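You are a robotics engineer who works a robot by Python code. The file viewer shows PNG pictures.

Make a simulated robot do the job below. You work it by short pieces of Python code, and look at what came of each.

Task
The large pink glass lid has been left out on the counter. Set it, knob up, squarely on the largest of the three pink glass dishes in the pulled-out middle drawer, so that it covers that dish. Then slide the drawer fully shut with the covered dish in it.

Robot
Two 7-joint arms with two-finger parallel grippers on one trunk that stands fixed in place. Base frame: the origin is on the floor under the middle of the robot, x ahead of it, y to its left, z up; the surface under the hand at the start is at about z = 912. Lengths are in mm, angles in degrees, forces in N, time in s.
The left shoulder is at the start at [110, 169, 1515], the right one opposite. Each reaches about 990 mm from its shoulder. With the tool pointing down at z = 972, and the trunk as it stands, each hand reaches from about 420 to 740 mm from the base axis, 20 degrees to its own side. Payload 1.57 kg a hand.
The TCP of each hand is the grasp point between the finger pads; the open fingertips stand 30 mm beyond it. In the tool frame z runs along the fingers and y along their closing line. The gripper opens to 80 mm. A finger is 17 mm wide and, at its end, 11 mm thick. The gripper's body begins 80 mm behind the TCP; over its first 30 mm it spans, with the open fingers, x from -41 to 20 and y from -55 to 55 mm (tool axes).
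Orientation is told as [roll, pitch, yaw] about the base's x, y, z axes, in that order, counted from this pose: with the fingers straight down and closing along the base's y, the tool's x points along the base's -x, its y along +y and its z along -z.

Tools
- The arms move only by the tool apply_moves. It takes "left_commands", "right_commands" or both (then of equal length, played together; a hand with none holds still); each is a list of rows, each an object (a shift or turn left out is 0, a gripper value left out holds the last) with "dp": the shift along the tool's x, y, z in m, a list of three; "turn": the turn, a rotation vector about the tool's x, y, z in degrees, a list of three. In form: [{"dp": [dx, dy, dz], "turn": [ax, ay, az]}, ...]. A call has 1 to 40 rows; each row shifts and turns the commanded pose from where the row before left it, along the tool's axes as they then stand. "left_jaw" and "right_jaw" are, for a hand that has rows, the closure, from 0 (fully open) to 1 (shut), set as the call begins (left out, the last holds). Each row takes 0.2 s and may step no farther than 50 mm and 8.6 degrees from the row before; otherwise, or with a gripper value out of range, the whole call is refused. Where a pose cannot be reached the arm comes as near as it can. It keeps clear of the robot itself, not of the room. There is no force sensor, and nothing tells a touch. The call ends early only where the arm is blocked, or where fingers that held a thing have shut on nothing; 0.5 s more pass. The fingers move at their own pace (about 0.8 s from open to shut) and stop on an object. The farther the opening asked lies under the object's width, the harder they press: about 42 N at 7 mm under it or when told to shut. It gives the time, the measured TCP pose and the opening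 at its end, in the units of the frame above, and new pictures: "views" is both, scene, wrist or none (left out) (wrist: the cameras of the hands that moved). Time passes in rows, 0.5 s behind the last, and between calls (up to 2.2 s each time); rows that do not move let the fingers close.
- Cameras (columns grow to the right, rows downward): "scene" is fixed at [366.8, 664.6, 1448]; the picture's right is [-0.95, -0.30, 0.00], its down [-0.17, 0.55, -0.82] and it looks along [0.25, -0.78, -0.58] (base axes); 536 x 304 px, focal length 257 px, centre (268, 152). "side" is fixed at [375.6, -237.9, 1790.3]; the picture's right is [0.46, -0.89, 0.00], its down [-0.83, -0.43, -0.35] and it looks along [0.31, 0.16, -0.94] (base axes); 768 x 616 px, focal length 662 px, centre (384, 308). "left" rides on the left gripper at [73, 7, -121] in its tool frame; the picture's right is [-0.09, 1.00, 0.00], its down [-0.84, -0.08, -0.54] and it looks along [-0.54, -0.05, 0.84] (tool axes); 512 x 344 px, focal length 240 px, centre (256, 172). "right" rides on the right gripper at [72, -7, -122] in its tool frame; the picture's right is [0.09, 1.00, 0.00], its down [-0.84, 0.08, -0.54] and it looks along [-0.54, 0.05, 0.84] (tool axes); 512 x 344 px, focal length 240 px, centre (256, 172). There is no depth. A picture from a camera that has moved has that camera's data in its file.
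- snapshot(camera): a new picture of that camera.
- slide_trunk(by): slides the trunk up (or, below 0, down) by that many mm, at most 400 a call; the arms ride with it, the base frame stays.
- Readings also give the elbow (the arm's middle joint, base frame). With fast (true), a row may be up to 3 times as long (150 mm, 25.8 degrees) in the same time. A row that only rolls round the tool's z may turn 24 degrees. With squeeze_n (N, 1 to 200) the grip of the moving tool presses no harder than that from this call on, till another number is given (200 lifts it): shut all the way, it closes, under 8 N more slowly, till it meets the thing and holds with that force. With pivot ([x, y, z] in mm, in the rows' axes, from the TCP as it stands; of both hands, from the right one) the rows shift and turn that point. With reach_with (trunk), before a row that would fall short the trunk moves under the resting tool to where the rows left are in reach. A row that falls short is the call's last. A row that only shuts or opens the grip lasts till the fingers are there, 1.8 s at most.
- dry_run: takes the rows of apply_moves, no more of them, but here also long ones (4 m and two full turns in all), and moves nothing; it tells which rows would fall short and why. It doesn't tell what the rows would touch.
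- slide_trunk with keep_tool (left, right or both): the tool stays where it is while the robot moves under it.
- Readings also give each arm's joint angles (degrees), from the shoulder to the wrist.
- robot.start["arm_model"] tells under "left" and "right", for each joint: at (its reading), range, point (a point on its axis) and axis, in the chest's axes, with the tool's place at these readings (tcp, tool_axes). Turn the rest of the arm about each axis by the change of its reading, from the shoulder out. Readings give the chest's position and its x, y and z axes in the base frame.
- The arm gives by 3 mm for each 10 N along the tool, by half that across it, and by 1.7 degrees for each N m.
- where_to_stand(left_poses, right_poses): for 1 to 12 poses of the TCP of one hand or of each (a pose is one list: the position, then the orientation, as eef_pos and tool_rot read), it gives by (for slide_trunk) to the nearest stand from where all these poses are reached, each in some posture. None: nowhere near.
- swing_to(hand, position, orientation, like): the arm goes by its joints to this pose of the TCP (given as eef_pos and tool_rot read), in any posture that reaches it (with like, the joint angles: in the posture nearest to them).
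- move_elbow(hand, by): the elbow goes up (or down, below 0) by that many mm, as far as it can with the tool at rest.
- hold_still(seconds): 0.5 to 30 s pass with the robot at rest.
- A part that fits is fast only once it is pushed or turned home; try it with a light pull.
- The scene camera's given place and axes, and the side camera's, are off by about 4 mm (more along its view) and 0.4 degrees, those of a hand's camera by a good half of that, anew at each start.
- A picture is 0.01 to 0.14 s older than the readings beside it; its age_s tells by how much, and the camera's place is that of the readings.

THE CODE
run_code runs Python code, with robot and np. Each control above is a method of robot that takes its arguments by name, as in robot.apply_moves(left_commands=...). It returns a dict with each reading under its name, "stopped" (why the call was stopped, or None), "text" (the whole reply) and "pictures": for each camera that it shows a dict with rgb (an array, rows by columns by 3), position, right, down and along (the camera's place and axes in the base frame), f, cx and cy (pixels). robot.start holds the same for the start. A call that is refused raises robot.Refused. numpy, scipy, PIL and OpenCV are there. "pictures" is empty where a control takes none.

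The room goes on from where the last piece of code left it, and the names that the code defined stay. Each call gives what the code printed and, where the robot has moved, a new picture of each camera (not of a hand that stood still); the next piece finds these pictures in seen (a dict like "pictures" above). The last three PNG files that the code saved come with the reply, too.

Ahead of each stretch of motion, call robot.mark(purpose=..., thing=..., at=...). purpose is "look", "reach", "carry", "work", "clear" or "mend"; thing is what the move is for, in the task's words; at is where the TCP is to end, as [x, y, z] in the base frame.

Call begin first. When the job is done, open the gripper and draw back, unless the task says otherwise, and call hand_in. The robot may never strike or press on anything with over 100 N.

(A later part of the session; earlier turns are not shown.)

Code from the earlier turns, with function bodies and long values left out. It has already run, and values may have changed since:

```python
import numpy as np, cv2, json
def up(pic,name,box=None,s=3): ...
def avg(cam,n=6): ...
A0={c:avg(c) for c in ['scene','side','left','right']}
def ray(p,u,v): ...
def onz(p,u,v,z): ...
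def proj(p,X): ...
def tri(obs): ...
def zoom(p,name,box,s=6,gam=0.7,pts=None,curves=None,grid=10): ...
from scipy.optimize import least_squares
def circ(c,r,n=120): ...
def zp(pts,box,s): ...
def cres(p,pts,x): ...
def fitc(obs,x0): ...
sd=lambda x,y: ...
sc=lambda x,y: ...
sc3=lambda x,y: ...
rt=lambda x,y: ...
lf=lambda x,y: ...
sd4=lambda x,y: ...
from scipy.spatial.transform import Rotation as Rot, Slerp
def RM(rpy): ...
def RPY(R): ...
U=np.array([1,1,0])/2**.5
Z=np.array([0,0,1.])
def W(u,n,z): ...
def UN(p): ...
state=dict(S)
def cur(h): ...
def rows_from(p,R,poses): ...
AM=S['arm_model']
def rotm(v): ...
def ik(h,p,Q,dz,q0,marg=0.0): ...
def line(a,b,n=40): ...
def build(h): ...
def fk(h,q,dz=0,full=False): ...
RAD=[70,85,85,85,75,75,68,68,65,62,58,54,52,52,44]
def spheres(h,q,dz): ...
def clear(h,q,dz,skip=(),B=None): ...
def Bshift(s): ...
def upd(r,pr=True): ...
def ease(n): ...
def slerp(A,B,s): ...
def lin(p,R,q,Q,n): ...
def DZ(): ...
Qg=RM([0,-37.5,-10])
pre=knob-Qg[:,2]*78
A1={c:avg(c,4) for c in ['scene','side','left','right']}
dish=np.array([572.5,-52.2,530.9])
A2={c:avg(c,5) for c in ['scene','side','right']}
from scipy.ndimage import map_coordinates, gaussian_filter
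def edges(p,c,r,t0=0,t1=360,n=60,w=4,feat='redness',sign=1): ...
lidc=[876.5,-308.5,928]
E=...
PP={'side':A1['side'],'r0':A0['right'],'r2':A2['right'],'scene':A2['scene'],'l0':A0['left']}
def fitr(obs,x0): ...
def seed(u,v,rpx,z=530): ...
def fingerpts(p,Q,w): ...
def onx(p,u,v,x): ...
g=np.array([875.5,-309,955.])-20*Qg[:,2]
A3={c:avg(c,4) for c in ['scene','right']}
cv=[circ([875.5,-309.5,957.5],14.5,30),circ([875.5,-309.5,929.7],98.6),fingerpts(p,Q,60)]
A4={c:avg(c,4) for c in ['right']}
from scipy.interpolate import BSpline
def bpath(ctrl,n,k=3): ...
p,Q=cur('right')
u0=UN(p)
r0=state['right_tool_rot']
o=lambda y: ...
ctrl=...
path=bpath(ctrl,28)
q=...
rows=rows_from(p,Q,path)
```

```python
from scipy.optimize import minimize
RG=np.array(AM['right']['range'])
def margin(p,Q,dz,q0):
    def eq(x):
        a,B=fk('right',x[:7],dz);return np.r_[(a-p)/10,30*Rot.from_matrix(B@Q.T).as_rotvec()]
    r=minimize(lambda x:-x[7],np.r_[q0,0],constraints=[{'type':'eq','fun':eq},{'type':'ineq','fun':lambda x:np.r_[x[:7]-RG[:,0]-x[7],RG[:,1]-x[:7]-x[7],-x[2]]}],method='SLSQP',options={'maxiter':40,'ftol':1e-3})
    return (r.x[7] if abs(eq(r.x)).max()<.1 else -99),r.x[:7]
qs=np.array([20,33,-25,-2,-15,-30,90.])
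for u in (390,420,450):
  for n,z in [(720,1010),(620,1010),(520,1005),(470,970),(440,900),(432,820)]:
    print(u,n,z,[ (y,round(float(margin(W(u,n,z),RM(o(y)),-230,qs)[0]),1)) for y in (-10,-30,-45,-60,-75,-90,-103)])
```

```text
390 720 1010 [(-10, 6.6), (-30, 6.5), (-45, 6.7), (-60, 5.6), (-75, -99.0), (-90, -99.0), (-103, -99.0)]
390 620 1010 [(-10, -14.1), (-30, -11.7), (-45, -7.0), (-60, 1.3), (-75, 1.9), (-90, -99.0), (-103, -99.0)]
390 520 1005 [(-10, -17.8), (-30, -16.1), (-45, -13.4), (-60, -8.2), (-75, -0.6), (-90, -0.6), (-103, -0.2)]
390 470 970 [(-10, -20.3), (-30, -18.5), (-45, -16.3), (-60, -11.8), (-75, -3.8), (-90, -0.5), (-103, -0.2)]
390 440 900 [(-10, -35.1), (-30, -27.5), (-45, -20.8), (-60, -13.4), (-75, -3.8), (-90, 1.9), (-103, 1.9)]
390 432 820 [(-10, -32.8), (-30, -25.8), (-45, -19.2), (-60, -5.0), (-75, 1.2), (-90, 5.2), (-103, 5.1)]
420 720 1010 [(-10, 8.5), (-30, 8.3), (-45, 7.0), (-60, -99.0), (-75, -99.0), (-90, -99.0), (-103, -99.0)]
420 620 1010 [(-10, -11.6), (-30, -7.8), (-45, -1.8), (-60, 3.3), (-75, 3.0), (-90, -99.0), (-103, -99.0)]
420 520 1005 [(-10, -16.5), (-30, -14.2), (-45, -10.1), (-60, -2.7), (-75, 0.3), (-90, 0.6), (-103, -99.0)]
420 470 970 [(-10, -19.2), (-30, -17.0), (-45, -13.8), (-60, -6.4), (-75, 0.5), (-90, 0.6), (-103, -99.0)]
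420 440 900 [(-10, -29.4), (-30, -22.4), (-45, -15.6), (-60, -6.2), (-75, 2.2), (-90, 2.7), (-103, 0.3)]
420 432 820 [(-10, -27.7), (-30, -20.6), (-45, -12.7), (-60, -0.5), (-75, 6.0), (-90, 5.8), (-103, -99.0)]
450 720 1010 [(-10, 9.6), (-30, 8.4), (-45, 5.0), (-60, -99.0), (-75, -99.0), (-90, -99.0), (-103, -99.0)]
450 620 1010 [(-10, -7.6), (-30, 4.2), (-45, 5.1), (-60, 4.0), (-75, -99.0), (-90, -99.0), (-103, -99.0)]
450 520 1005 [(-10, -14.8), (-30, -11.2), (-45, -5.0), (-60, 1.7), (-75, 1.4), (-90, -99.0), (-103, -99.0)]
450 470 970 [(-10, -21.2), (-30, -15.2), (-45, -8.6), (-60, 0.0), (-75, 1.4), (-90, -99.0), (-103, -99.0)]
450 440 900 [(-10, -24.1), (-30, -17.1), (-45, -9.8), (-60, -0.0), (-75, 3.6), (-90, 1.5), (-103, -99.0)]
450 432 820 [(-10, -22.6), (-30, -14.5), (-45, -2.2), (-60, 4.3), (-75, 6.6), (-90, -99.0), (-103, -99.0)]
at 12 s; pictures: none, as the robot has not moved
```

```python
ctrl=[[*u0,*r0],[u0[0]-1,u0[1]-5,1002,*o(-10)],[405,785,1012,*o(-14)],[452,660,1012,*o(-38)],[452,540,1012,*o(-62)],[448,470,1005,*o(-71)],[440,436,930,*o(-78)],[418,432,850,*o(-88)],[400,432,795,*o(-102)]]
path=bpath(ctrl,28)
q=np.array(state['right_joint angles'])
for a,B in path:
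    q,e,an=ik('right',a,B,DZ(),q,0.3);print(UN(a),RPY(B)[2].round(),q,round(e),clear('right',q,DZ()))
rows=rows_from(p,Q,path)
print(max(np.linalg.norm(x['dp']) for x in rows),max(np.linalg.norm(x['turn']) for x in rows))
print(robot.dry_run(right_commands=rows_from(p,Q,path+[(W(378,434,735),path[-1][1])]))['text'])
```

```text
[392.8 828.2 972.1] -10.0 [ 23.7  31.7  -9.    1.5  -1.3 -21.1   4.9] 0 (78, 'body', 'toaster')
[392.8 826.5 979.1] -10.0 [ 24.9  31.8  -9.9   1.6  -1.4 -21.5   5.7] 0 (80, 'body', 'toaster')
[393.6 821.9 989.6] -10.0 [ 27.3  32.  -11.8   2.   -2.  -22.1   7.5] 0 (82, 'body', 'toasth')
[ 396.4  811.6 1000.2] -12.0 [ 31.   32.2 -15.    2.6  -3.8 -23.   11.7] 0 (82, 'body', 'toasth')
[ 401.7  795.6 1006.5] -14.0 [ 34.7  32.2 -18.9   3.1  -6.9 -23.9  17.8] 0 (89, 'body', 'toasth')
[ 408.6  776.4 1009.3] -17.0 [ 37.4  32.1 -22.4   3.5 -10.7 -24.8  24.9] 0 (105, 'body', 'toasth')
[ 416.4  754.9 1010.7] -20.0 [ 38.7  32.2 -25.3   3.8 -14.6 -25.8  32.5] 0 (125, 'cam', 'counter')
[ 424.7  731.5 1011.5] -24.0 [ 38.6  32.4 -27.6   3.8 -18.4 -27.   40.5] 0 (128, 'cam', 'counter')
[ 432.8  706.2 1011.9] -29.0 [ 37.2  32.6 -29.2   3.8 -21.7 -28.3  48.7] 0 (136, 'cam', 'counter')
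[ 440.1  679.3 1012. ] -34.0 [ 34.7  32.9 -30.1   3.7 -24.4 -29.8  56.8] 0 (147, 'body', 'counter')
[ 445.9  651.  1012. ] -40.0 [ 31.3  33.2 -30.5   3.6 -26.5 -31.4  64.7] 0 (151, 'body', 'counter')
[ 449.6  621.5 1012. ] -46.0 [ 27.3  33.4 -30.4   3.4 -28.  -33.2  72.4] 0 (163, 'body', 'counter')
[ 451.3  591.1 1011.8] -52.0 [ 23.   33.7 -30.    3.2 -28.9 -35.   79.8] 0 (175, 'body', 'counter')
[ 451.5  560.2 1011.2] -57.0 [ 18.4  33.8 -29.4   3.1 -29.3 -36.8  86.8] 0 (188, 'body', 'counter')
[ 450.8  528.6 1009.8] -63.0 [ 14.   33.9 -28.7   3.  -29.3 -38.5  93.5] 0 (204, 'body', 'counter')
[ 449.2  497.  1004.4] -68.0 [ 10.8  35.5 -28.4   1.2 -23.5 -38.7 102.7] 0 (216, 'body', 'counter')
[446.6 469.8 988.1] -72.0 [  7.9  35.8 -28.3  -0.  -20.6 -38.7 110.2] 0 (218, 'body', 'counter')
[442.9 452.7 961.7] -75.0 [  6.   34.9 -28.1  -0.4 -21.3 -38.7 115.9] 0 (210, 'body', 'counter')
[438.  443.1 933.2] -78.0 [  4.5  33.7 -27.6  -0.7 -22.7 -38.4 120.5] 0 (198, 'body', 'counter')
[432.1 437.7 905.8] -81.0 [  3.1  32.5 -26.7  -0.9 -24.1 -38.1 124.5] 0 (187, 'body', 'counter')
[425.8 434.8 880.7] -85.0 [  1.3  31.4 -25.2  -1.1 -25.5 -37.7 128. ] 0 (178, 'body', 'counter')
[419.7 433.3 858.6] -88.0 [ -1.   30.4 -23.2  -1.1 -26.7 -37.5 131. ] 0 (171, 'body', 'counter')
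[414.1 432.6 839.7] -92.0 [ -3.8  29.5 -20.9  -1.  -27.4 -37.3 133.4] 0 (166, 'body', 'counter')
[409.3 432.2 824. ] -95.0 [ -6.9  28.8 -18.3  -0.8 -27.9 -37.2 135.2] 0 (156, 'cam', 'front')
[405.4 432.1 811.6] -98.0 [-10.   28.2 -15.8  -0.5 -28.  -37.1 136.4] 0 (145, 'cam', 'front')
[402.4 432.  802.5] -100.0 [-13.   27.7 -13.4  -0.3 -27.9 -37.1 137. ] 0 (138, 'cam', 'front')
[400.6 432.  796.9] -102.0 [-15.3  27.4 -11.7  -0.1 -27.8 -37.  137.2] 0 (134, 'cam', 'front')
[400. 432. 795.] -102.0 [-16.2  27.3 -11.    0.  -27.7 -37.  137.3] 0 (132, 'cam', 'front')
0.032046148661778094 5.89095671995504
every row is in reach
at 12 s; pictures: scene, side
```

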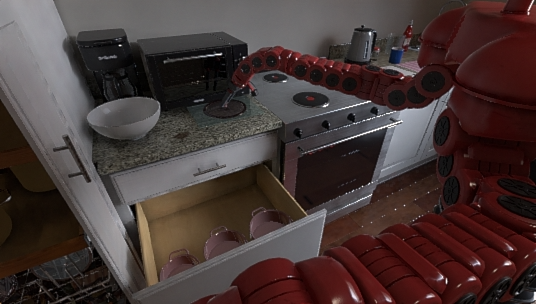

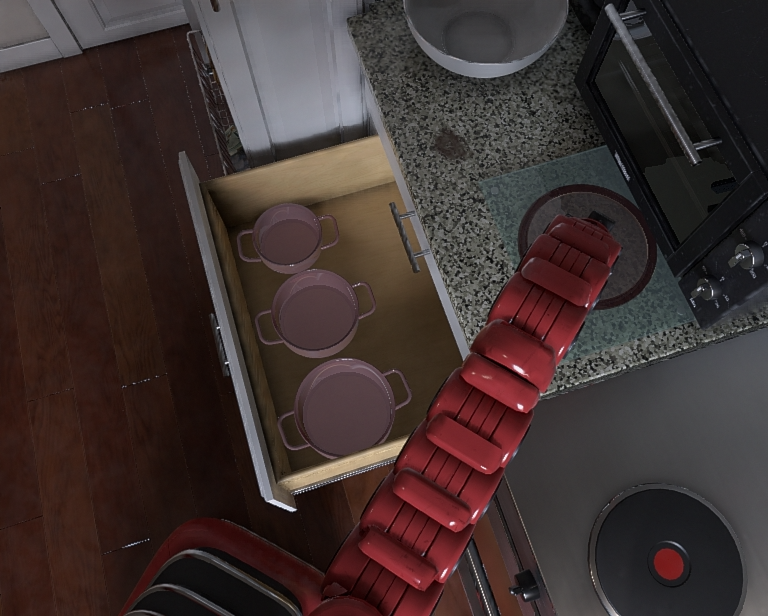

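```python
robot.mark(purpose='carry',thing='large pink glass lid',at=path[-1][0].tolist())
r=upd(robot.apply_moves(right_commands=rows[:4]))
A5={c:avg(c,4) for c in ['right','scene']}
print(path[3][0])
ov=dict(A5['right']);im=A5['right']['rgb'].copy();im[...,0]=A4['right']['rgb'][...,1];im[...,2]=im[...,1];ov['rgb']=im
zoom(ov,'a.png',(60,0,450,200),3,grid=20)
zoom(A5['scene'],'b.png',(195,75,275,125),14,grid=5,gam=.6)
```

```text
time: 14.3
left_eef_pos: [457.2, 629.5, 923.2]
left_tool_rot: [0.0, 0.2, 50.4]
left_width: 80.1
left_joint angles: [93.5, 33.6, -26.7, 1.6, 9.1, -34.3, 11.6]
left_elbow: [301.0, 506.7, 1182.2]
right_eef_pos: [853.7, -292.7, 1002.5]
right_tool_rot: [-0.1, -37.6, -11.5]
right_width: 28.3
right_joint angles: [28.9, 30.1, -13.8, 5.9, -6.3, -25.6, 9.7]
right_elbow: [510.9, -253.3, 1158.5]
right joints allow a turn about the tool's z of: [180.0, -180.0]
trunk travel left (down, up): [-599.0, 291.0]
chest position: [5.1, -0.4, 1198.9]
chest axes: [[1.0, 0.0, -0.0036], [0.0, 1.0, -0.0008], [0.0036, 0.0008, 1.0]]
[ 854.2 -293.6 1000.2]
at 14 s; pictures: scene, right, side, a.png, b.png
```

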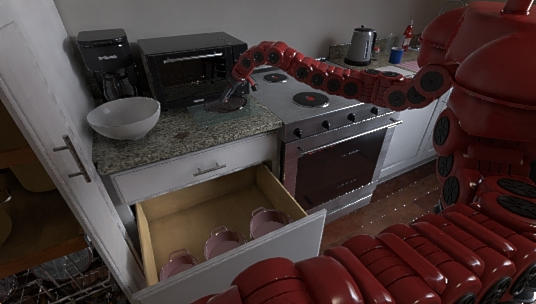

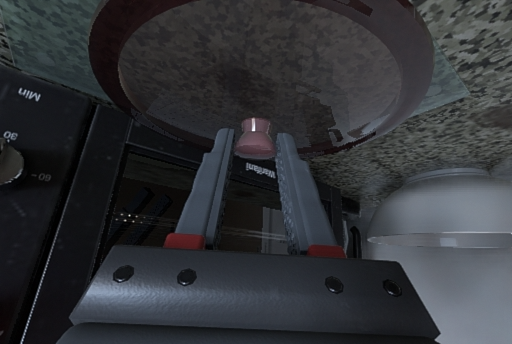

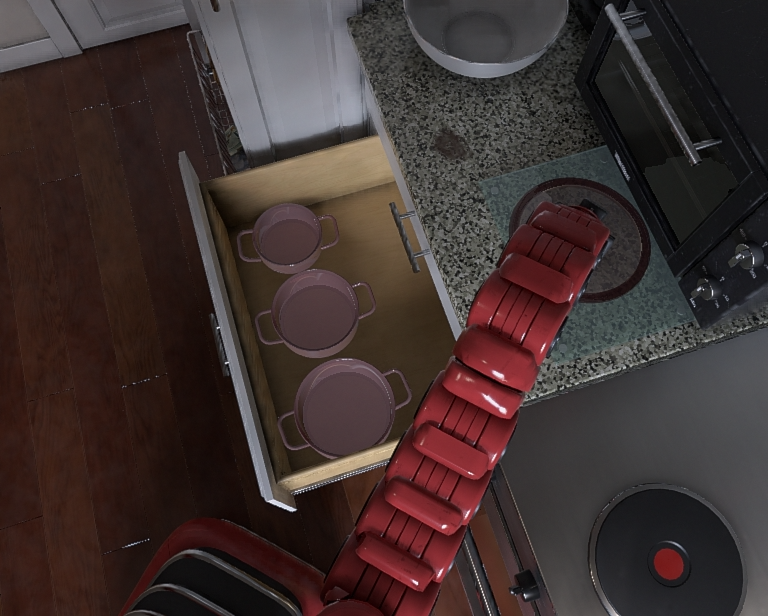

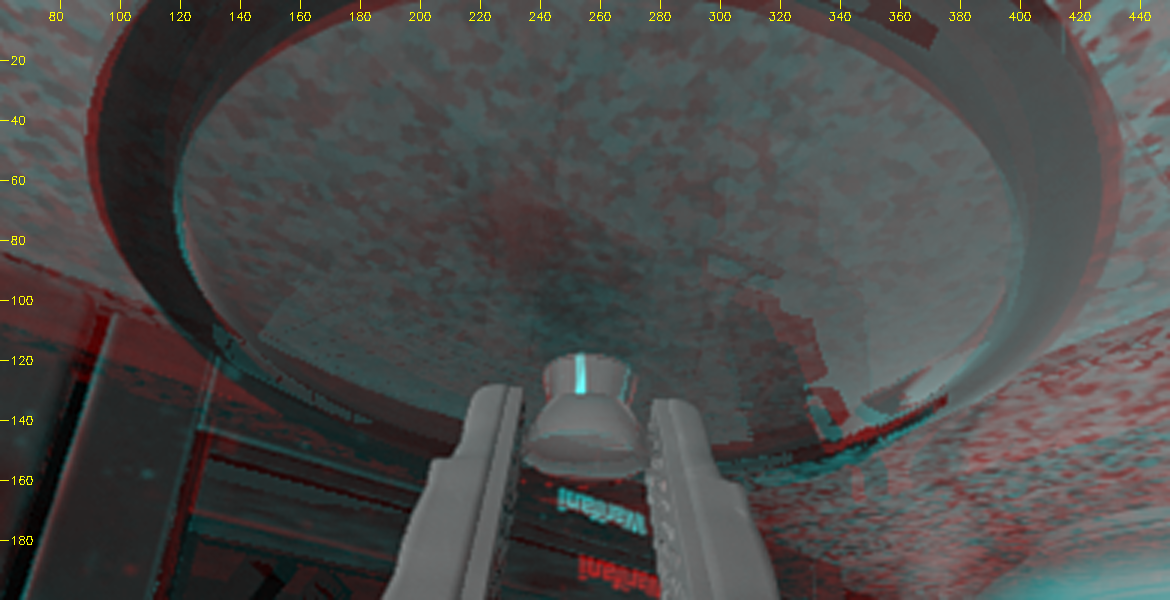

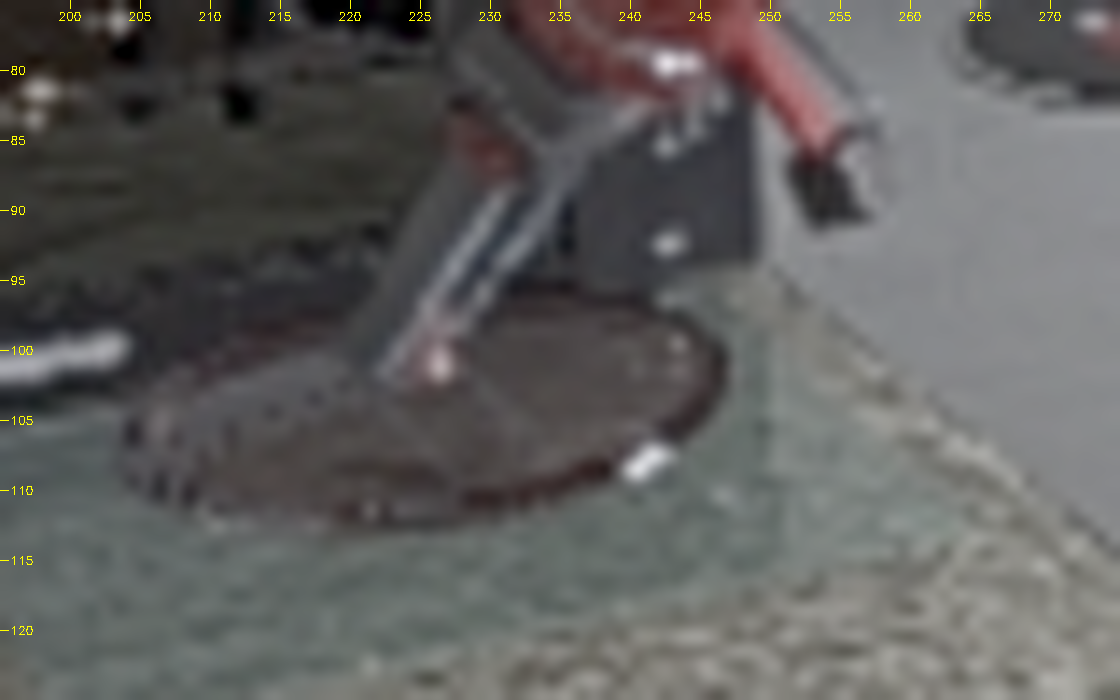

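```python
def tcirc(c,r,tx,ty,n=120):
    return np.array(c)+circ([0,0,0],r,n)@rotm(np.radians([tx,ty,0])).T
def curve_res(p,pts,C):
    q=proj(p,C);m=len(q);c=q.mean(0)
    i=np.linalg.norm(pts[:,None]-q[None],axis=2).argmin(1)
    tg=q[(i+1)%m]-q[i-1];n=np.stack([tg[:,1],-tg[:,0]],1);n/=np.linalg.norm(n,axis=1)[:,None]
    n*=np.sign(((q[i]-c)*n).sum(1))[:,None]
    return ((pts-q[i])*n).sum(1)
def cedges(p,C,w=4,feat='redness',sign=1,thr=2.0):
    im=p['rgb'].astype(float)
    F=gaussian_filter({'redness':im[...,0]-im[...,1],'blue':im[...,2],'green':-im[...,1],'pink':(im[...,0]+im[...,2])/2-im[...,1]}[feat],0.7)
    q_=proj(p,C);c=q_.mean(0);out=[]
    for j,q in enumerate(q_):
        tg=q_[(j+1)%len(q_)]-q_[j-1];tg/=np.linalg.norm(tg);nn=np.array([tg[1],-tg[0]]);nn*=np.sign(nn@(q-c))
        if not(w+2<q[0]<F.shape[1]-w-2 and w+2<q[1]<F.shape[0]-w-2): continue
        s=np.arange(-w,w+.01,.1)
        pr=np.mean([map_coordinates(F,[q[1]+k*tg[1]+s*nn[1]-.5,q[0]+k*tg[0]+s*nn[0]-.5],order=1) for k in (-1,0,1)],0)
        g=-sign*np.gradient(gaussian_filter(pr,5),s);i=g.argmax()
        if 3<i<len(s)-4 and g[i]>thr: out.append(q+s[i]*nn)
    return np.array(out).reshape(-1,2)
def fitt(obs,x0,r):
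    f=least_squares(lambda x:np.concatenate([curve_res(p,q,tcirc(x0[:3]+x[:3],r,x0[3]+x[3],x0[4]+x[4],2000)) for p,q in obs]),np.zeros(5),loss='soft_l1',f_scale=.4)
    return x0+f.x,round(float(np.median(abs(f.fun))),2)
x4=np.array([876,-309.5,929,0,0.])
e4=cedges(A4['right'],tcirc(x4[:3],98,0,0),8);print(fitt([(A4['right'],e4)],x4,98))
x5=np.array([865,-295,962,0.7,4.])
e5=cedges(A5['right'],tcirc(x5[:3],98,*x5[3:]),8);x5,m=fitt([(A5['right'],e5)],x5,98);print(x5,m)
B=avg('right',3);e=cedges(B,tcirc(x5[:3],98,*x5[3:]),5);print(fitt([(B,e)],x5,98))
zoom(B,'a.png',(60,0,450,200),3,grid=20,curves=[tcirc(x5[:3],98,*x5[3:])])
zoom(B,'b.png',(170,80,340,220),7)
```

```text
(array([ 876.3, -310. ,  930.1,   -0.3,   -0.4]), 0.28)
[ 863.4 -293.6  962.2    1.2    5.8] 0.69
(array([ 862.7, -293.7,  961.9,    1.2,    5.2]), 0.88)
at 14 s; pictures: a.png, b.png
```

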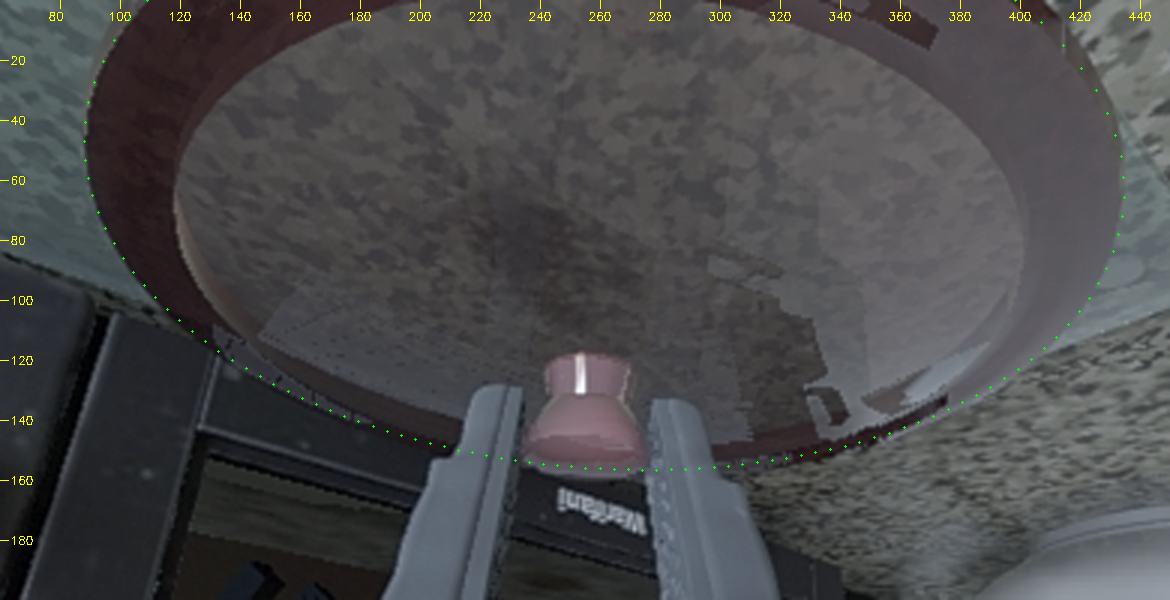

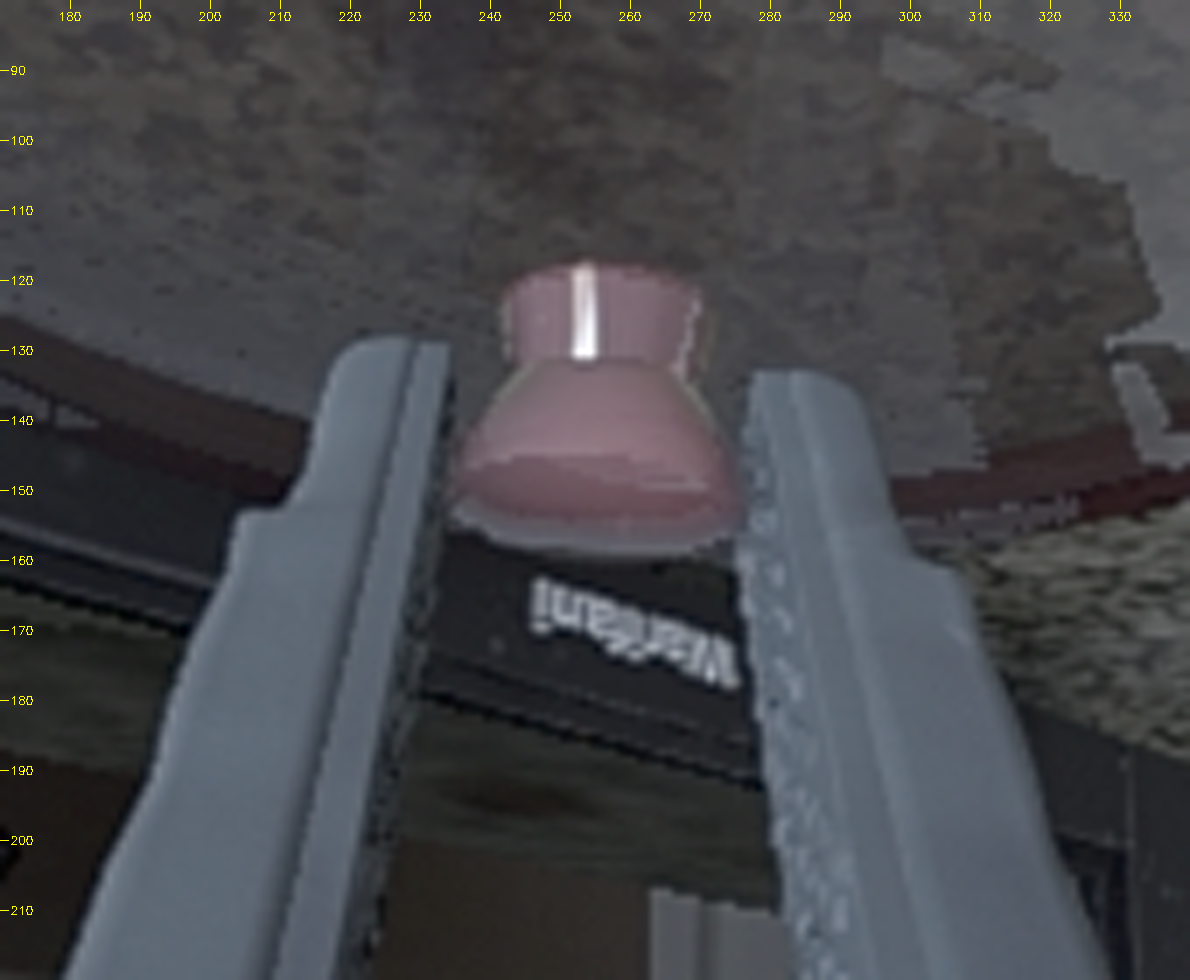

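```python
p,Q=cur('right');u0=UN(p);r0=state['right_tool_rot']
o=lambda y,pt=-42.5:[0.,pt,y]
ctrl=[[*u0,*r0],[408,778,1014,*o(-16,-39)],[450,660,1014,*o(-38,-42)],[450,540,1014,*o(-62)],[444,470,1005,*o(-71)],[434,438,930,*o(-78)],[414,434,850,*o(-88)],[402,434,800,*o(-102)]]
path=bpath(ctrl,26)
q=np.array(state['right_joint angles'])
for a,B in path:
    q,e,an=ik('right',a,B,DZ(),q,0.3);print(UN(a),RPY(B)[2].round(),q,round(e),clear('right',q,DZ()))
for dz in (-400,-420):
    q2,e,an=ik('right',W(379,434,570),path[-1][1],dz,q,.3);print(dz,q2,e,clear('right',q2,dz))
rows=rows_from(p,Q,path)
print(max(np.linalg.norm(x['dp']) for x in rows),max(np.linalg.norm(x['turn']) for x in rows))
print(robot.dry_run(right_commands=rows_from(p,Q,path+[(W(379,434,740),path[-1][1])]))['text'])
```

```text
[ 397.5  808.4 1003.3] -12.0 [ 27.5  30.2 -13.2   5.6  -6.7 -25.3  10.3] 0 (82, 'body', 'toasth')
[ 399.7  801.9 1005.2] -13.0 [ 28.9  29.8 -14.9   6.3  -8.8 -25.9  12.5] 0 (86, 'body', 'toasth')
[ 403.4  791.4 1007.5] -14.0 [ 30.6  29.3 -17.1   7.1 -12.3 -26.6  15.8] 0 (94, 'body', 'toasth')
[ 408.2  777.3 1009.8] -17.0 [ 31.9  28.6 -19.7   8.  -17.1 -27.5  19.9] 0 (106, 'body', 'toasth')
[ 414.   760.  1011.6] -20.0 [ 32.6  28.  -22.3   8.8 -22.8 -28.5  24.6] 0 (121, 'cam', 'counter')
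[ 420.5  739.8 1012.9] -23.0 [ 32.4  27.4 -24.7   9.4 -29.2 -29.5  29.9] 0 (122, 'cam', 'counter')
[ 427.3  717.2 1013.7] -27.0 [ 31.2  26.9 -26.6   9.8 -35.7 -30.6  35.7] 0 (127, 'cam', 'counter')
[ 434.1  692.3 1014. ] -32.0 [ 28.9  26.6 -28.    9.9 -41.8 -31.8  42. ] 0 (137, 'cam', 'counter')
[ 440.3  665.6 1014. ] -37.0 [ 25.6  26.6 -28.7   9.9 -47.  -33.1  48.8] 0 (146, 'body', 'counter')
[ 445.1  637.2 1014. ] -43.0 [ 21.4  26.7 -28.7   9.7 -51.  -34.7  55.8] 0 (155, 'body', 'counter')
[ 448.2  607.6 1013.9] -48.0 [ 16.6  27.  -28.2   9.4 -53.6 -36.4  62.8] 0 (167, 'body', 'counter')
[ 449.4  577.  1013.4] -54.0 [ 11.4  27.4 -27.1   9.  -55.  -38.2  69.7] 0 (180, 'body', 'counter')
[ 448.9  545.6 1012.4] -60.0 [ 14.8  31.7 -29.9   4.5 -41.4 -38.7  87.4] 0 (195, 'body', 'counter')
[ 447.3  513.7 1009.3] -65.0 [ 11.7  34.6 -29.5   1.5 -31.  -38.7  99.3] 0 (211, 'body', 'counter')
[444.3 483.1 998.8] -70.0 [  7.4  35.9 -28.6  -0.4 -25.5 -38.7 107.9] 0 (222, 'body', 'counter')
[440.2 461.  975.8] -73.0 [  4.2  35.5 -27.9  -1.3 -24.4 -38.7 114.4] 0 (218, 'body', 'counter')
[435.4 448.5 947.2] -77.0 [  2.   34.3 -27.   -1.5 -25.7 -38.6 119.3] 0 (207, 'body', 'counter')
[429.8 441.6 918.5] -80.0 [ -0.3  33.  -25.7  -1.7 -27.4 -38.4 123.4] 0 (195, 'body', 'counter')
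[424.  437.8 891.8] -83.0 [ -2.9  31.7 -23.7  -1.8 -29.1 -38.1 126.8] 0 (185, 'body', 'counter')
[418.4 435.8 868.1] -87.0 [ -6.6  30.5 -20.8  -1.6 -30.6 -38.  129.4] 0 (177, 'body', 'counter')
[413.5 434.8 847.7] -91.0 [-11.5  29.4 -16.9  -1.3 -31.8 -37.9 131.1] 0 (165, 'cam', 'front')
[409.4 434.3 830.8] -94.0 [-18.2  28.4 -11.9  -0.6 -32.5 -37.8 131.5] 0 (150, 'cam', 'front')
[406.2 434.1 817.6] -97.0 [-31.7  27.3  -2.3   0.7 -32.7 -37.7 128.5] 0 (139, 'cam', 'front')
[403.9 434.  807.9] -100.0 [-31.9  26.9  -1.8   0.8 -31.7 -37.7 130.4] 4 (132, 'cam', 'front')
[402.5 434.  802. ] -101.0 [-31.5  26.8  -1.8   0.8 -31.1 -37.7 131.7] 6 (129, 'cam', 'front')
[402. 434. 800.] -102.0 [-31.4  26.7  -1.8   0.8 -30.8 -37.7 132.2] 7 (127, 'cam', 'front')
-400 [-30.8  24.5  -1.7   0.9 -30.4 -35.7 134.9] 5.616900587698223 (16, 'j13', 'front')
-420 [-30.8  25.1  -1.7   0.9 -30.6 -36.5 134. ] 1.4893737218369958 (16, 'j13', 'front')
0.03238938521283561 5.836838211422589
right hand would fall short: row 24, 25, 26, 27 (row 24: joint 6 at its end (1 is at the shoulder); short by 6.0 mm and 2.0 degrees; the last pose is in reach with the trunk moved by -50.0 mm; with reach_with the robot looks for a place from which the rows are in reach)
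at 14 s; pictures: scene, side
```

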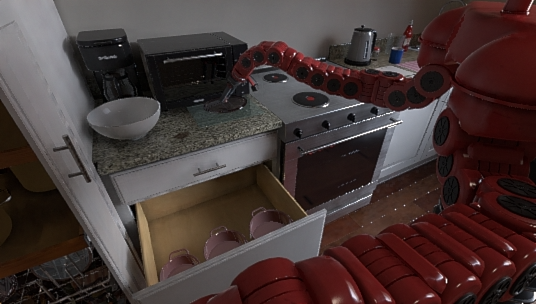

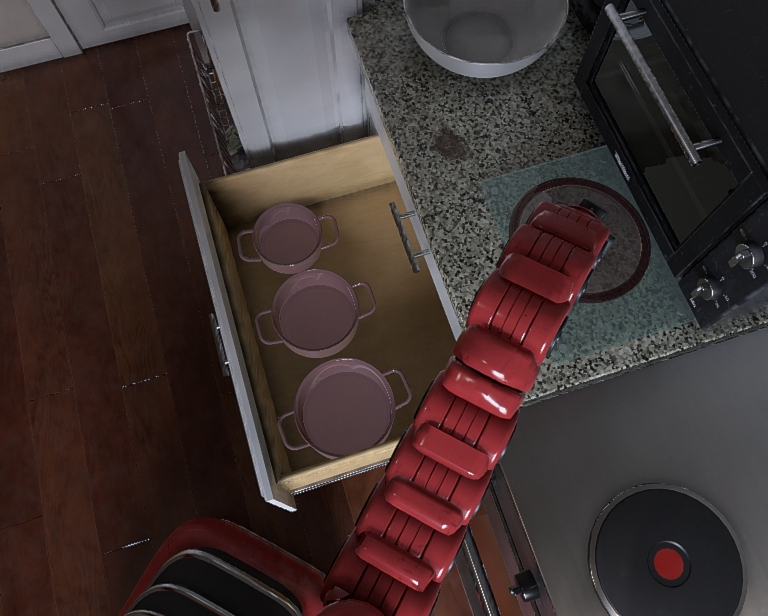

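```python
qs=np.array([-10,30,-15,-4,-25,-33,140.])
for pt in (-37.5,-40,-42.5):
    for y in (-98,-103,-108,-113):
        Qd=RM(o(y,pt));pd=np.array([572.5,-52,560])-18*Qd[:,2];out=[]
        for dz in (-400,-440,-480,-520):
            m,qq=margin(pd,Qd,dz,qs);m2,_=margin(pd+W(22,0,55),Qd,dz,qs)
            out.append(f"{dz}: {m:.1f}/{m2:.1f} {clear('right',qq,dz)[:2]}")
        print(pt,y,*out)
```

```text
-37.5 -98 -400: 8.1/6.2 (25, 'j13') -440: 6.4/4.5 (25, 'j13') -480: 4.7/2.9 (25, 'j13') -520: 3.0/1.3 (25, 'j13')
-37.5 -103 -400: 7.8/4.8 (34, 'j13') -440: 6.4/4.6 (34, 'j13') -480: 4.7/3.0 (34, 'j13') -520: 3.0/1.4 (34, 'j13')
-37.5 -108 -400: -99.0/-99.0 (44, 'j13') -440: 6.5/2.2 (43, 'j13') -480: 4.7/3.0 (43, 'j13') -520: 3.1/1.7 (43, 'j13')
-37.5 -113 -400: -99.0/-99.0 (56, 'j13') -440: 2.4/-99.0 (54, 'j13') -480: 4.8/-99.0 (54, 'j13') -520: 3.2/-1.2 (54, 'j13')
-40 -98 -400: 8.4/5.9 (18, 'j13') -440: 6.5/4.7 (18, 'j13') -480: 4.8/3.0 (18, 'j13') -520: 3.1/1.5 (18, 'j13')
-40 -103 -400: -99.0/-99.0 (27, 'j13') -440: 6.7/3.3 (27, 'j13') -480: 4.8/3.3 (27, 'j13') -520: 3.1/1.7 (27, 'j13')
-40 -108 -400: -99.0/-99.0 (39, 'j13') -440: 2.9/-99.0 (37, 'j13') -480: 5.0/-0.8 (37, 'j13') -520: 3.3/-0.0 (37, 'j13')
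-40 -113 -400: -99.0/-99.0 (54, 'j13') -440: -99.0/-99.0 (50, 'j13') -480: 1.2/-99.0 (49, 'j13') -520: 2.6/-99.0 (49, 'j13')
-42.5 -98 -400: 5.0/-1631983273668.1 (10, 'j13') -440: 6.7/4.7 (10, 'j13') -480: 4.9/3.3 (10, 'j13') -520: 3.2/1.7 (10, 'j13')
-42.5 -103 -400: -99.0/-99.0 (23, 'j13') -440: 4.1/-99.0 (21, 'j13') -480: 5.1/1.3 (21, 'j13') -520: 3.3/1.4 (21, 'j13')
-42.5 -108 -400: -99.0/-99.0 (34, 'j13') -440: -99.0/-99.0 (33, 'j13') -480: 2.1/-99.0 (32, 'j13') -520: 3.2/-99.0 (32, 'j13')
-42.5 -113 -400: -99.0/-99.0 (53, 'j13') -440: -99.0/-99.0 (44, 'j13') -480: -99.0/-99.0 (44, 'j13') -520: -1.3/-99.0 (44, 'j13')
at 14 s; pictures: none, as the robot has not moved
```

```python
p,Q=cur('right');u0=UN(p);r0=state['right_tool_rot']
o=lambda y,pt=-38:[0.,pt,y]
ctrl=[[*u0,*r0],[409,778,1016,*o(-16)],[452,660,1016,*o(-38)],[452,540,1016,*o(-62)],[448,470,1008,*o(-71)],[440,438,950,*o(-78)],[416,434,885,*o(-89)],[398,434,850,*o(-102)]]
path=bpath(ctrl,26)
rows=rows_from(p,Q,path)
d=robot.dry_run(right_commands=rows)['text'];print(d)
if d.startswith('every'):
    robot.mark(purpose='carry',thing='large pink glass lid',at=path[-1][0].tolist())
    r=upd(robot.apply_moves(right_commands=rows))
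    print(path[-1][0],UN(state['right_eef_pos']))
    A6={c:avg(c,5) for c in ['right','scene','side']}
    zoom(A6['right'],'a.png',(40,0,470,260),3,grid=20,curves=[circ(dish,97)])
```

```text
every row is in reach
time: 20.2
left_eef_pos: [457.0, 627.8, 922.6]
left_tool_rot: [-0.1, 0.2, 50.3]
left_width: 80.1
left_joint angles: [93.4, 34.1, -26.7, 1.2, 10.2, -34.0, 11.7]
left_elbow: [299.3, 507.7, 1186.9]
right_eef_pos: [589.0, -24.5, 850.2]
right_tool_rot: [0.0, -37.6, -101.8]
right_width: 28.3
right_joint angles: [-10.7, 33.4, -15.3, -6.0, -18.0, -34.9, 141.5]
right_elbow: [472.7, 30.2, 1147.3]
right joints allow a turn about the tool's z of: [30.0, -310.0]
trunk travel left (down, up): [-599.0, 291.0]
chest position: [2.3, 0.7, 1196.6]
chest axes: [[1.0, 0.0, -0.003], [0.0, 1.0, -0.0017], [0.003, 0.0017, 1.0]]
[588.3 -25.5 850. ] [399.2 433.8 850.2]
at 20 s; pictures: scene, right, side, a.png
```

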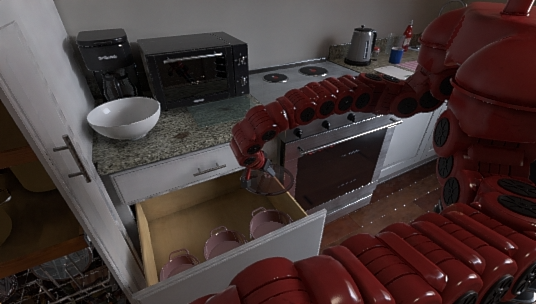

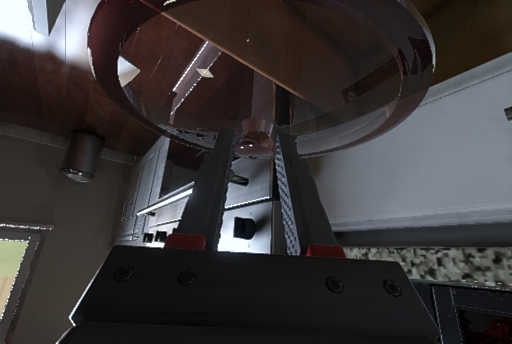

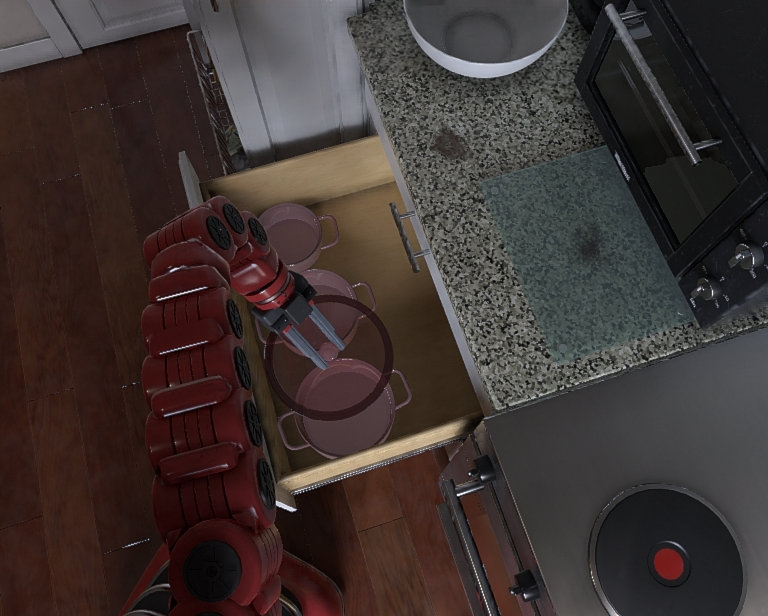

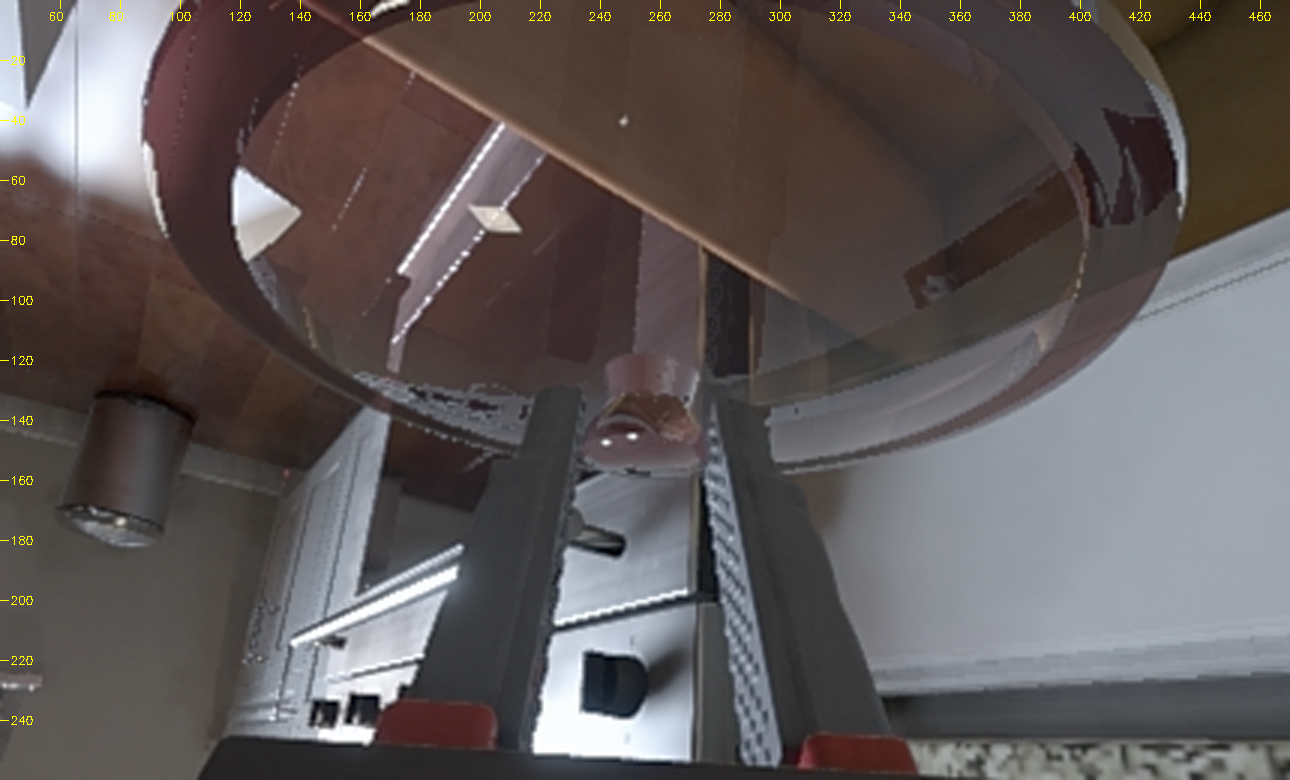

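```python
def plane_uz(p,u,v):
    o_,d=ray(p,u,v);return np.array([o_@U,o_[2]]),np.array([d@U,d[2]])
def isect(a,b):
    t=np.linalg.solve(np.c_[a[1],-b[1]],b[0]-a[0]);return a[0]+t[0]*a[1]
a=plane_uz(A6['right'],40+520/3,130/3);b=plane_uz(A0['side'],240+820/6,330+690/6);c=plane_uz(A1['right'],310+500/7,168/7)
print('side wall top (u,z)',isect(a,b),isect(a,c))
q=np.array(state['right_joint angles']);p,Q=cur('right')
pm,Qm,J=fk('right',q,DZ(),True);print(pm-p)
for d in (-200,-230,-275): print(d,clear('right',q,DZ()+d))
print(np.array([UN(j) for j in J]))
def inhand(x,G):
    Rl=rotm(np.radians([x[3],x[4],0]));return G[1].T@(x[:3]-G[0]),G[1].T@Rl[:,2]
def world(h,G):
    nn=G[1]@h[1];return np.r_[G[0]+G[1]@h[0],np.degrees(-nn[1]),np.degrees(nn[0])]
H5=inhand(x5,(np.array([853.7,-292.7,1002.5]),RM([-.1,-37.6,-11.5])))
x6=world(H5,(p,Q));print(x6,UN(x6[:3]))
es=cedges(A6['side'],tcirc(x6[:3],98,*x6[3:]),4,'green');er=cedges(A6['right'],tcirc(x6[:3],98,*x6[3:]),4,'green',thr=1)
print(fitt([(A6['side'],es),(A6['right'],er)],x6,98),fitt([(A6['side'],es)],x6,98),fitt([(A6['right'],er)],x6,98))
def ball(c,r,cam):
    v=c-cam['position'];v/=np.linalg.norm(v);a=np.cross(v,Z);a/=np.linalg.norm(a);b=np.cross(v,a);t=np.linspace(0,6.283,80)[:,None];return c+r*(a*np.cos(t)+b*np.sin(t))
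zoom(A6['side'],'a.png',(120,170,430,480),4,grid=20,curves=[tcirc(x6[:3],98,*x6[3:]),circ(dish,97),np.vstack([ball(J[i],RAD[i],A6['side']) for i in range(8,15)])])
zoom(A6['scene'],'b.png',(210,80,350,240),7,curves=[tcirc(x6[:3],98,*x6[3:]),circ(dish,97),np.vstack([ball(J[i],RAD[i],A6['scene']) for i in range(8,15)])])
```

```text
side wall top (u,z) [265.6 636.9] [261.2 632. ]
[-3.9 -3.3  1.6]
-200 (34, 'cam', 'front')
-230 (34, 'cam', 'front')
-275 (30, 'j13', 'front')
[[ -42.9  198.  1282.2]
 [ -43.   198.  1197.2]
 [ -16.8  215.8 1149.1]
 [  27.   245.7 1126.4]
 [  73.8  277.5 1136.6]
 [ 127.6  295.8 1146.5]
 [ 184.3  299.  1155.2]
 [ 241.7  302.9 1158.1]
 [ 299.   307.2 1154.9]
 [ 355.7  312.1 1145.7]
 [ 411.   317.4 1130.7]
 [ 463.5  322.5 1116.5]
 [ 499.8  339.1 1075. ]
 [ 503.9  361.  1021.9]
 [ 473.3  381.2  974.4]]
[588.2 -34.2 809.9   5.8  -1.3] [391.7 440.1 809.9]
(array([587.7, -34.5, 810.6,   6.3,  -0.7]), 0.61) (array([585.7, -35.8, 820.3,   5. ,  -1.2]), 0.19) (array([587.9, -34.2, 810.4,   5.9,  -0.5]), 0.68)
at 20 s; pictures: a.png, b.png
```

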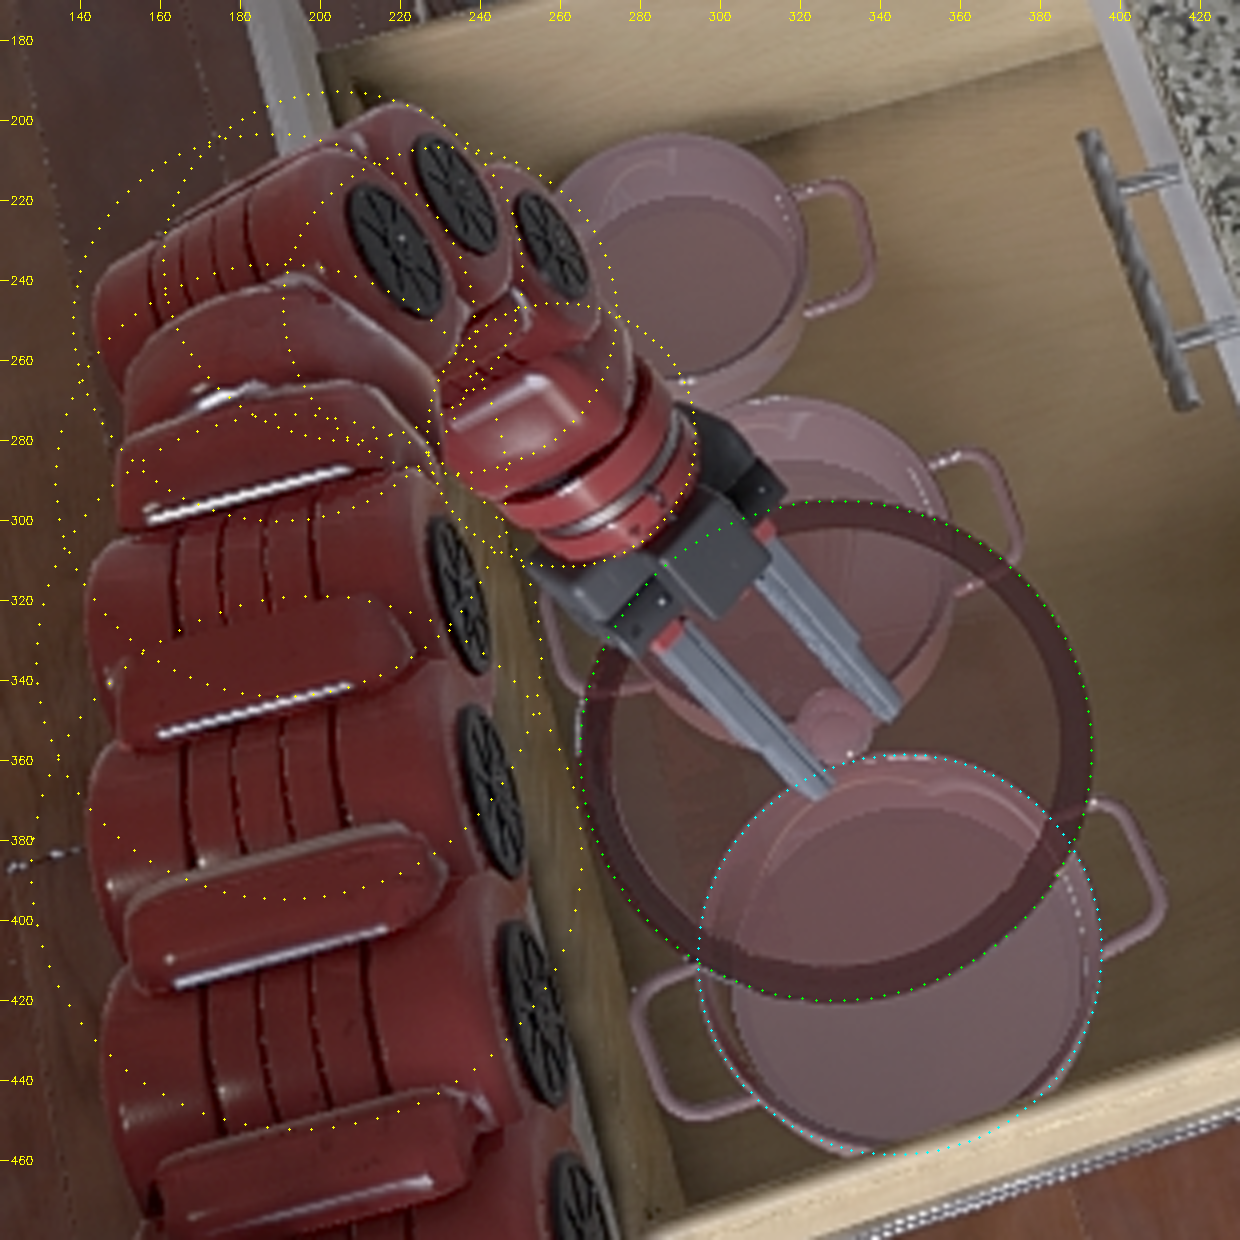

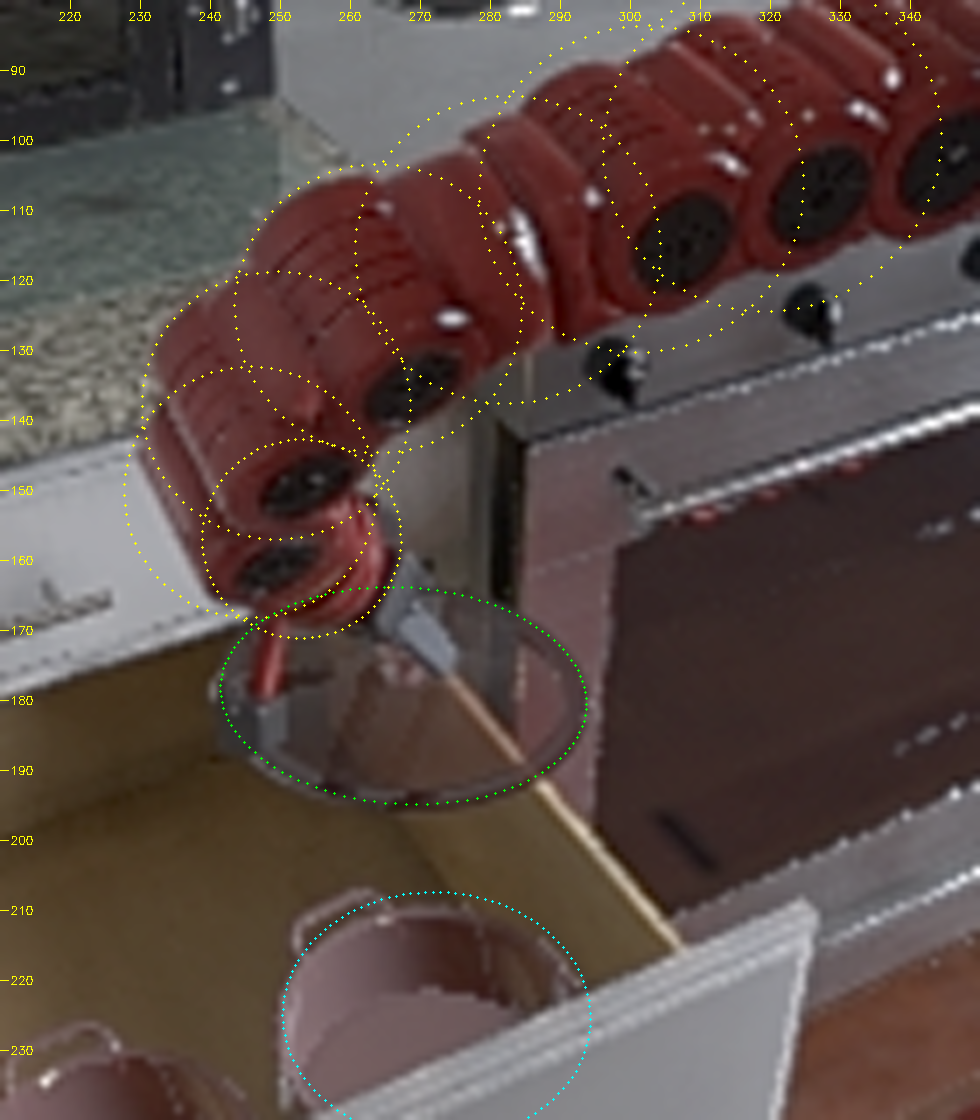

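```python
robot.mark(purpose='carry',thing='large pink glass lid',at=[589,-24.5,620])
r=upd(robot.slide_trunk(by=-230))
A7={c:avg(c,6) for c in ['right','scene','side']}
p,Q=cur('right');x7=world(H5,(p,Q));print(x7,UN(x7[:3]))
zoom(A7['right'],'a.png',(40,0,470,200),3,grid=20,gam=.6)
cv=[tcirc(x7[:3],98,*x7[3:]),circ(dish,97)]
zoom(A7['side'],'b.png',(260,300,430,480),7,curves=cv)
zoom(A7['scene'],'c.png',(210,140,350,260),8,curves=cv)
```

```text
time: 23.3
left_eef_pos: [456.0, 628.7, 694.3]
left_tool_rot: [0.0, 0.2, 50.3]
left_width: 80.1
left_joint angles: [93.4, 34.0, -26.6, 1.3, 9.9, -34.1, 11.7]
left_elbow: [302.2, 505.1, 957.0]
right_eef_pos: [589.1, -25.0, 622.4]
right_tool_rot: [0.1, -37.6, -101.8]
right_width: 28.3
right_joint angles: [-10.7, 33.2, -15.2, -5.7, -18.3, -35.1, 141.2]
right_elbow: [473.5, 35.0, 916.0]
trunk travel left (down, up): [-369.0, 521.0]
chest position: [2.9, 1.0, 969.2]
chest axes: [[1.0, 0.0, -0.0032], [0.0, 1.0, -0.0019], [0.0032, 0.0019, 1.0]]
[588.3 -34.7 582.1   5.7  -1.4] [391.4 440.6 582.1]
at 23 s; pictures: scene, right, left, side, a.png, b.png, c.png
```

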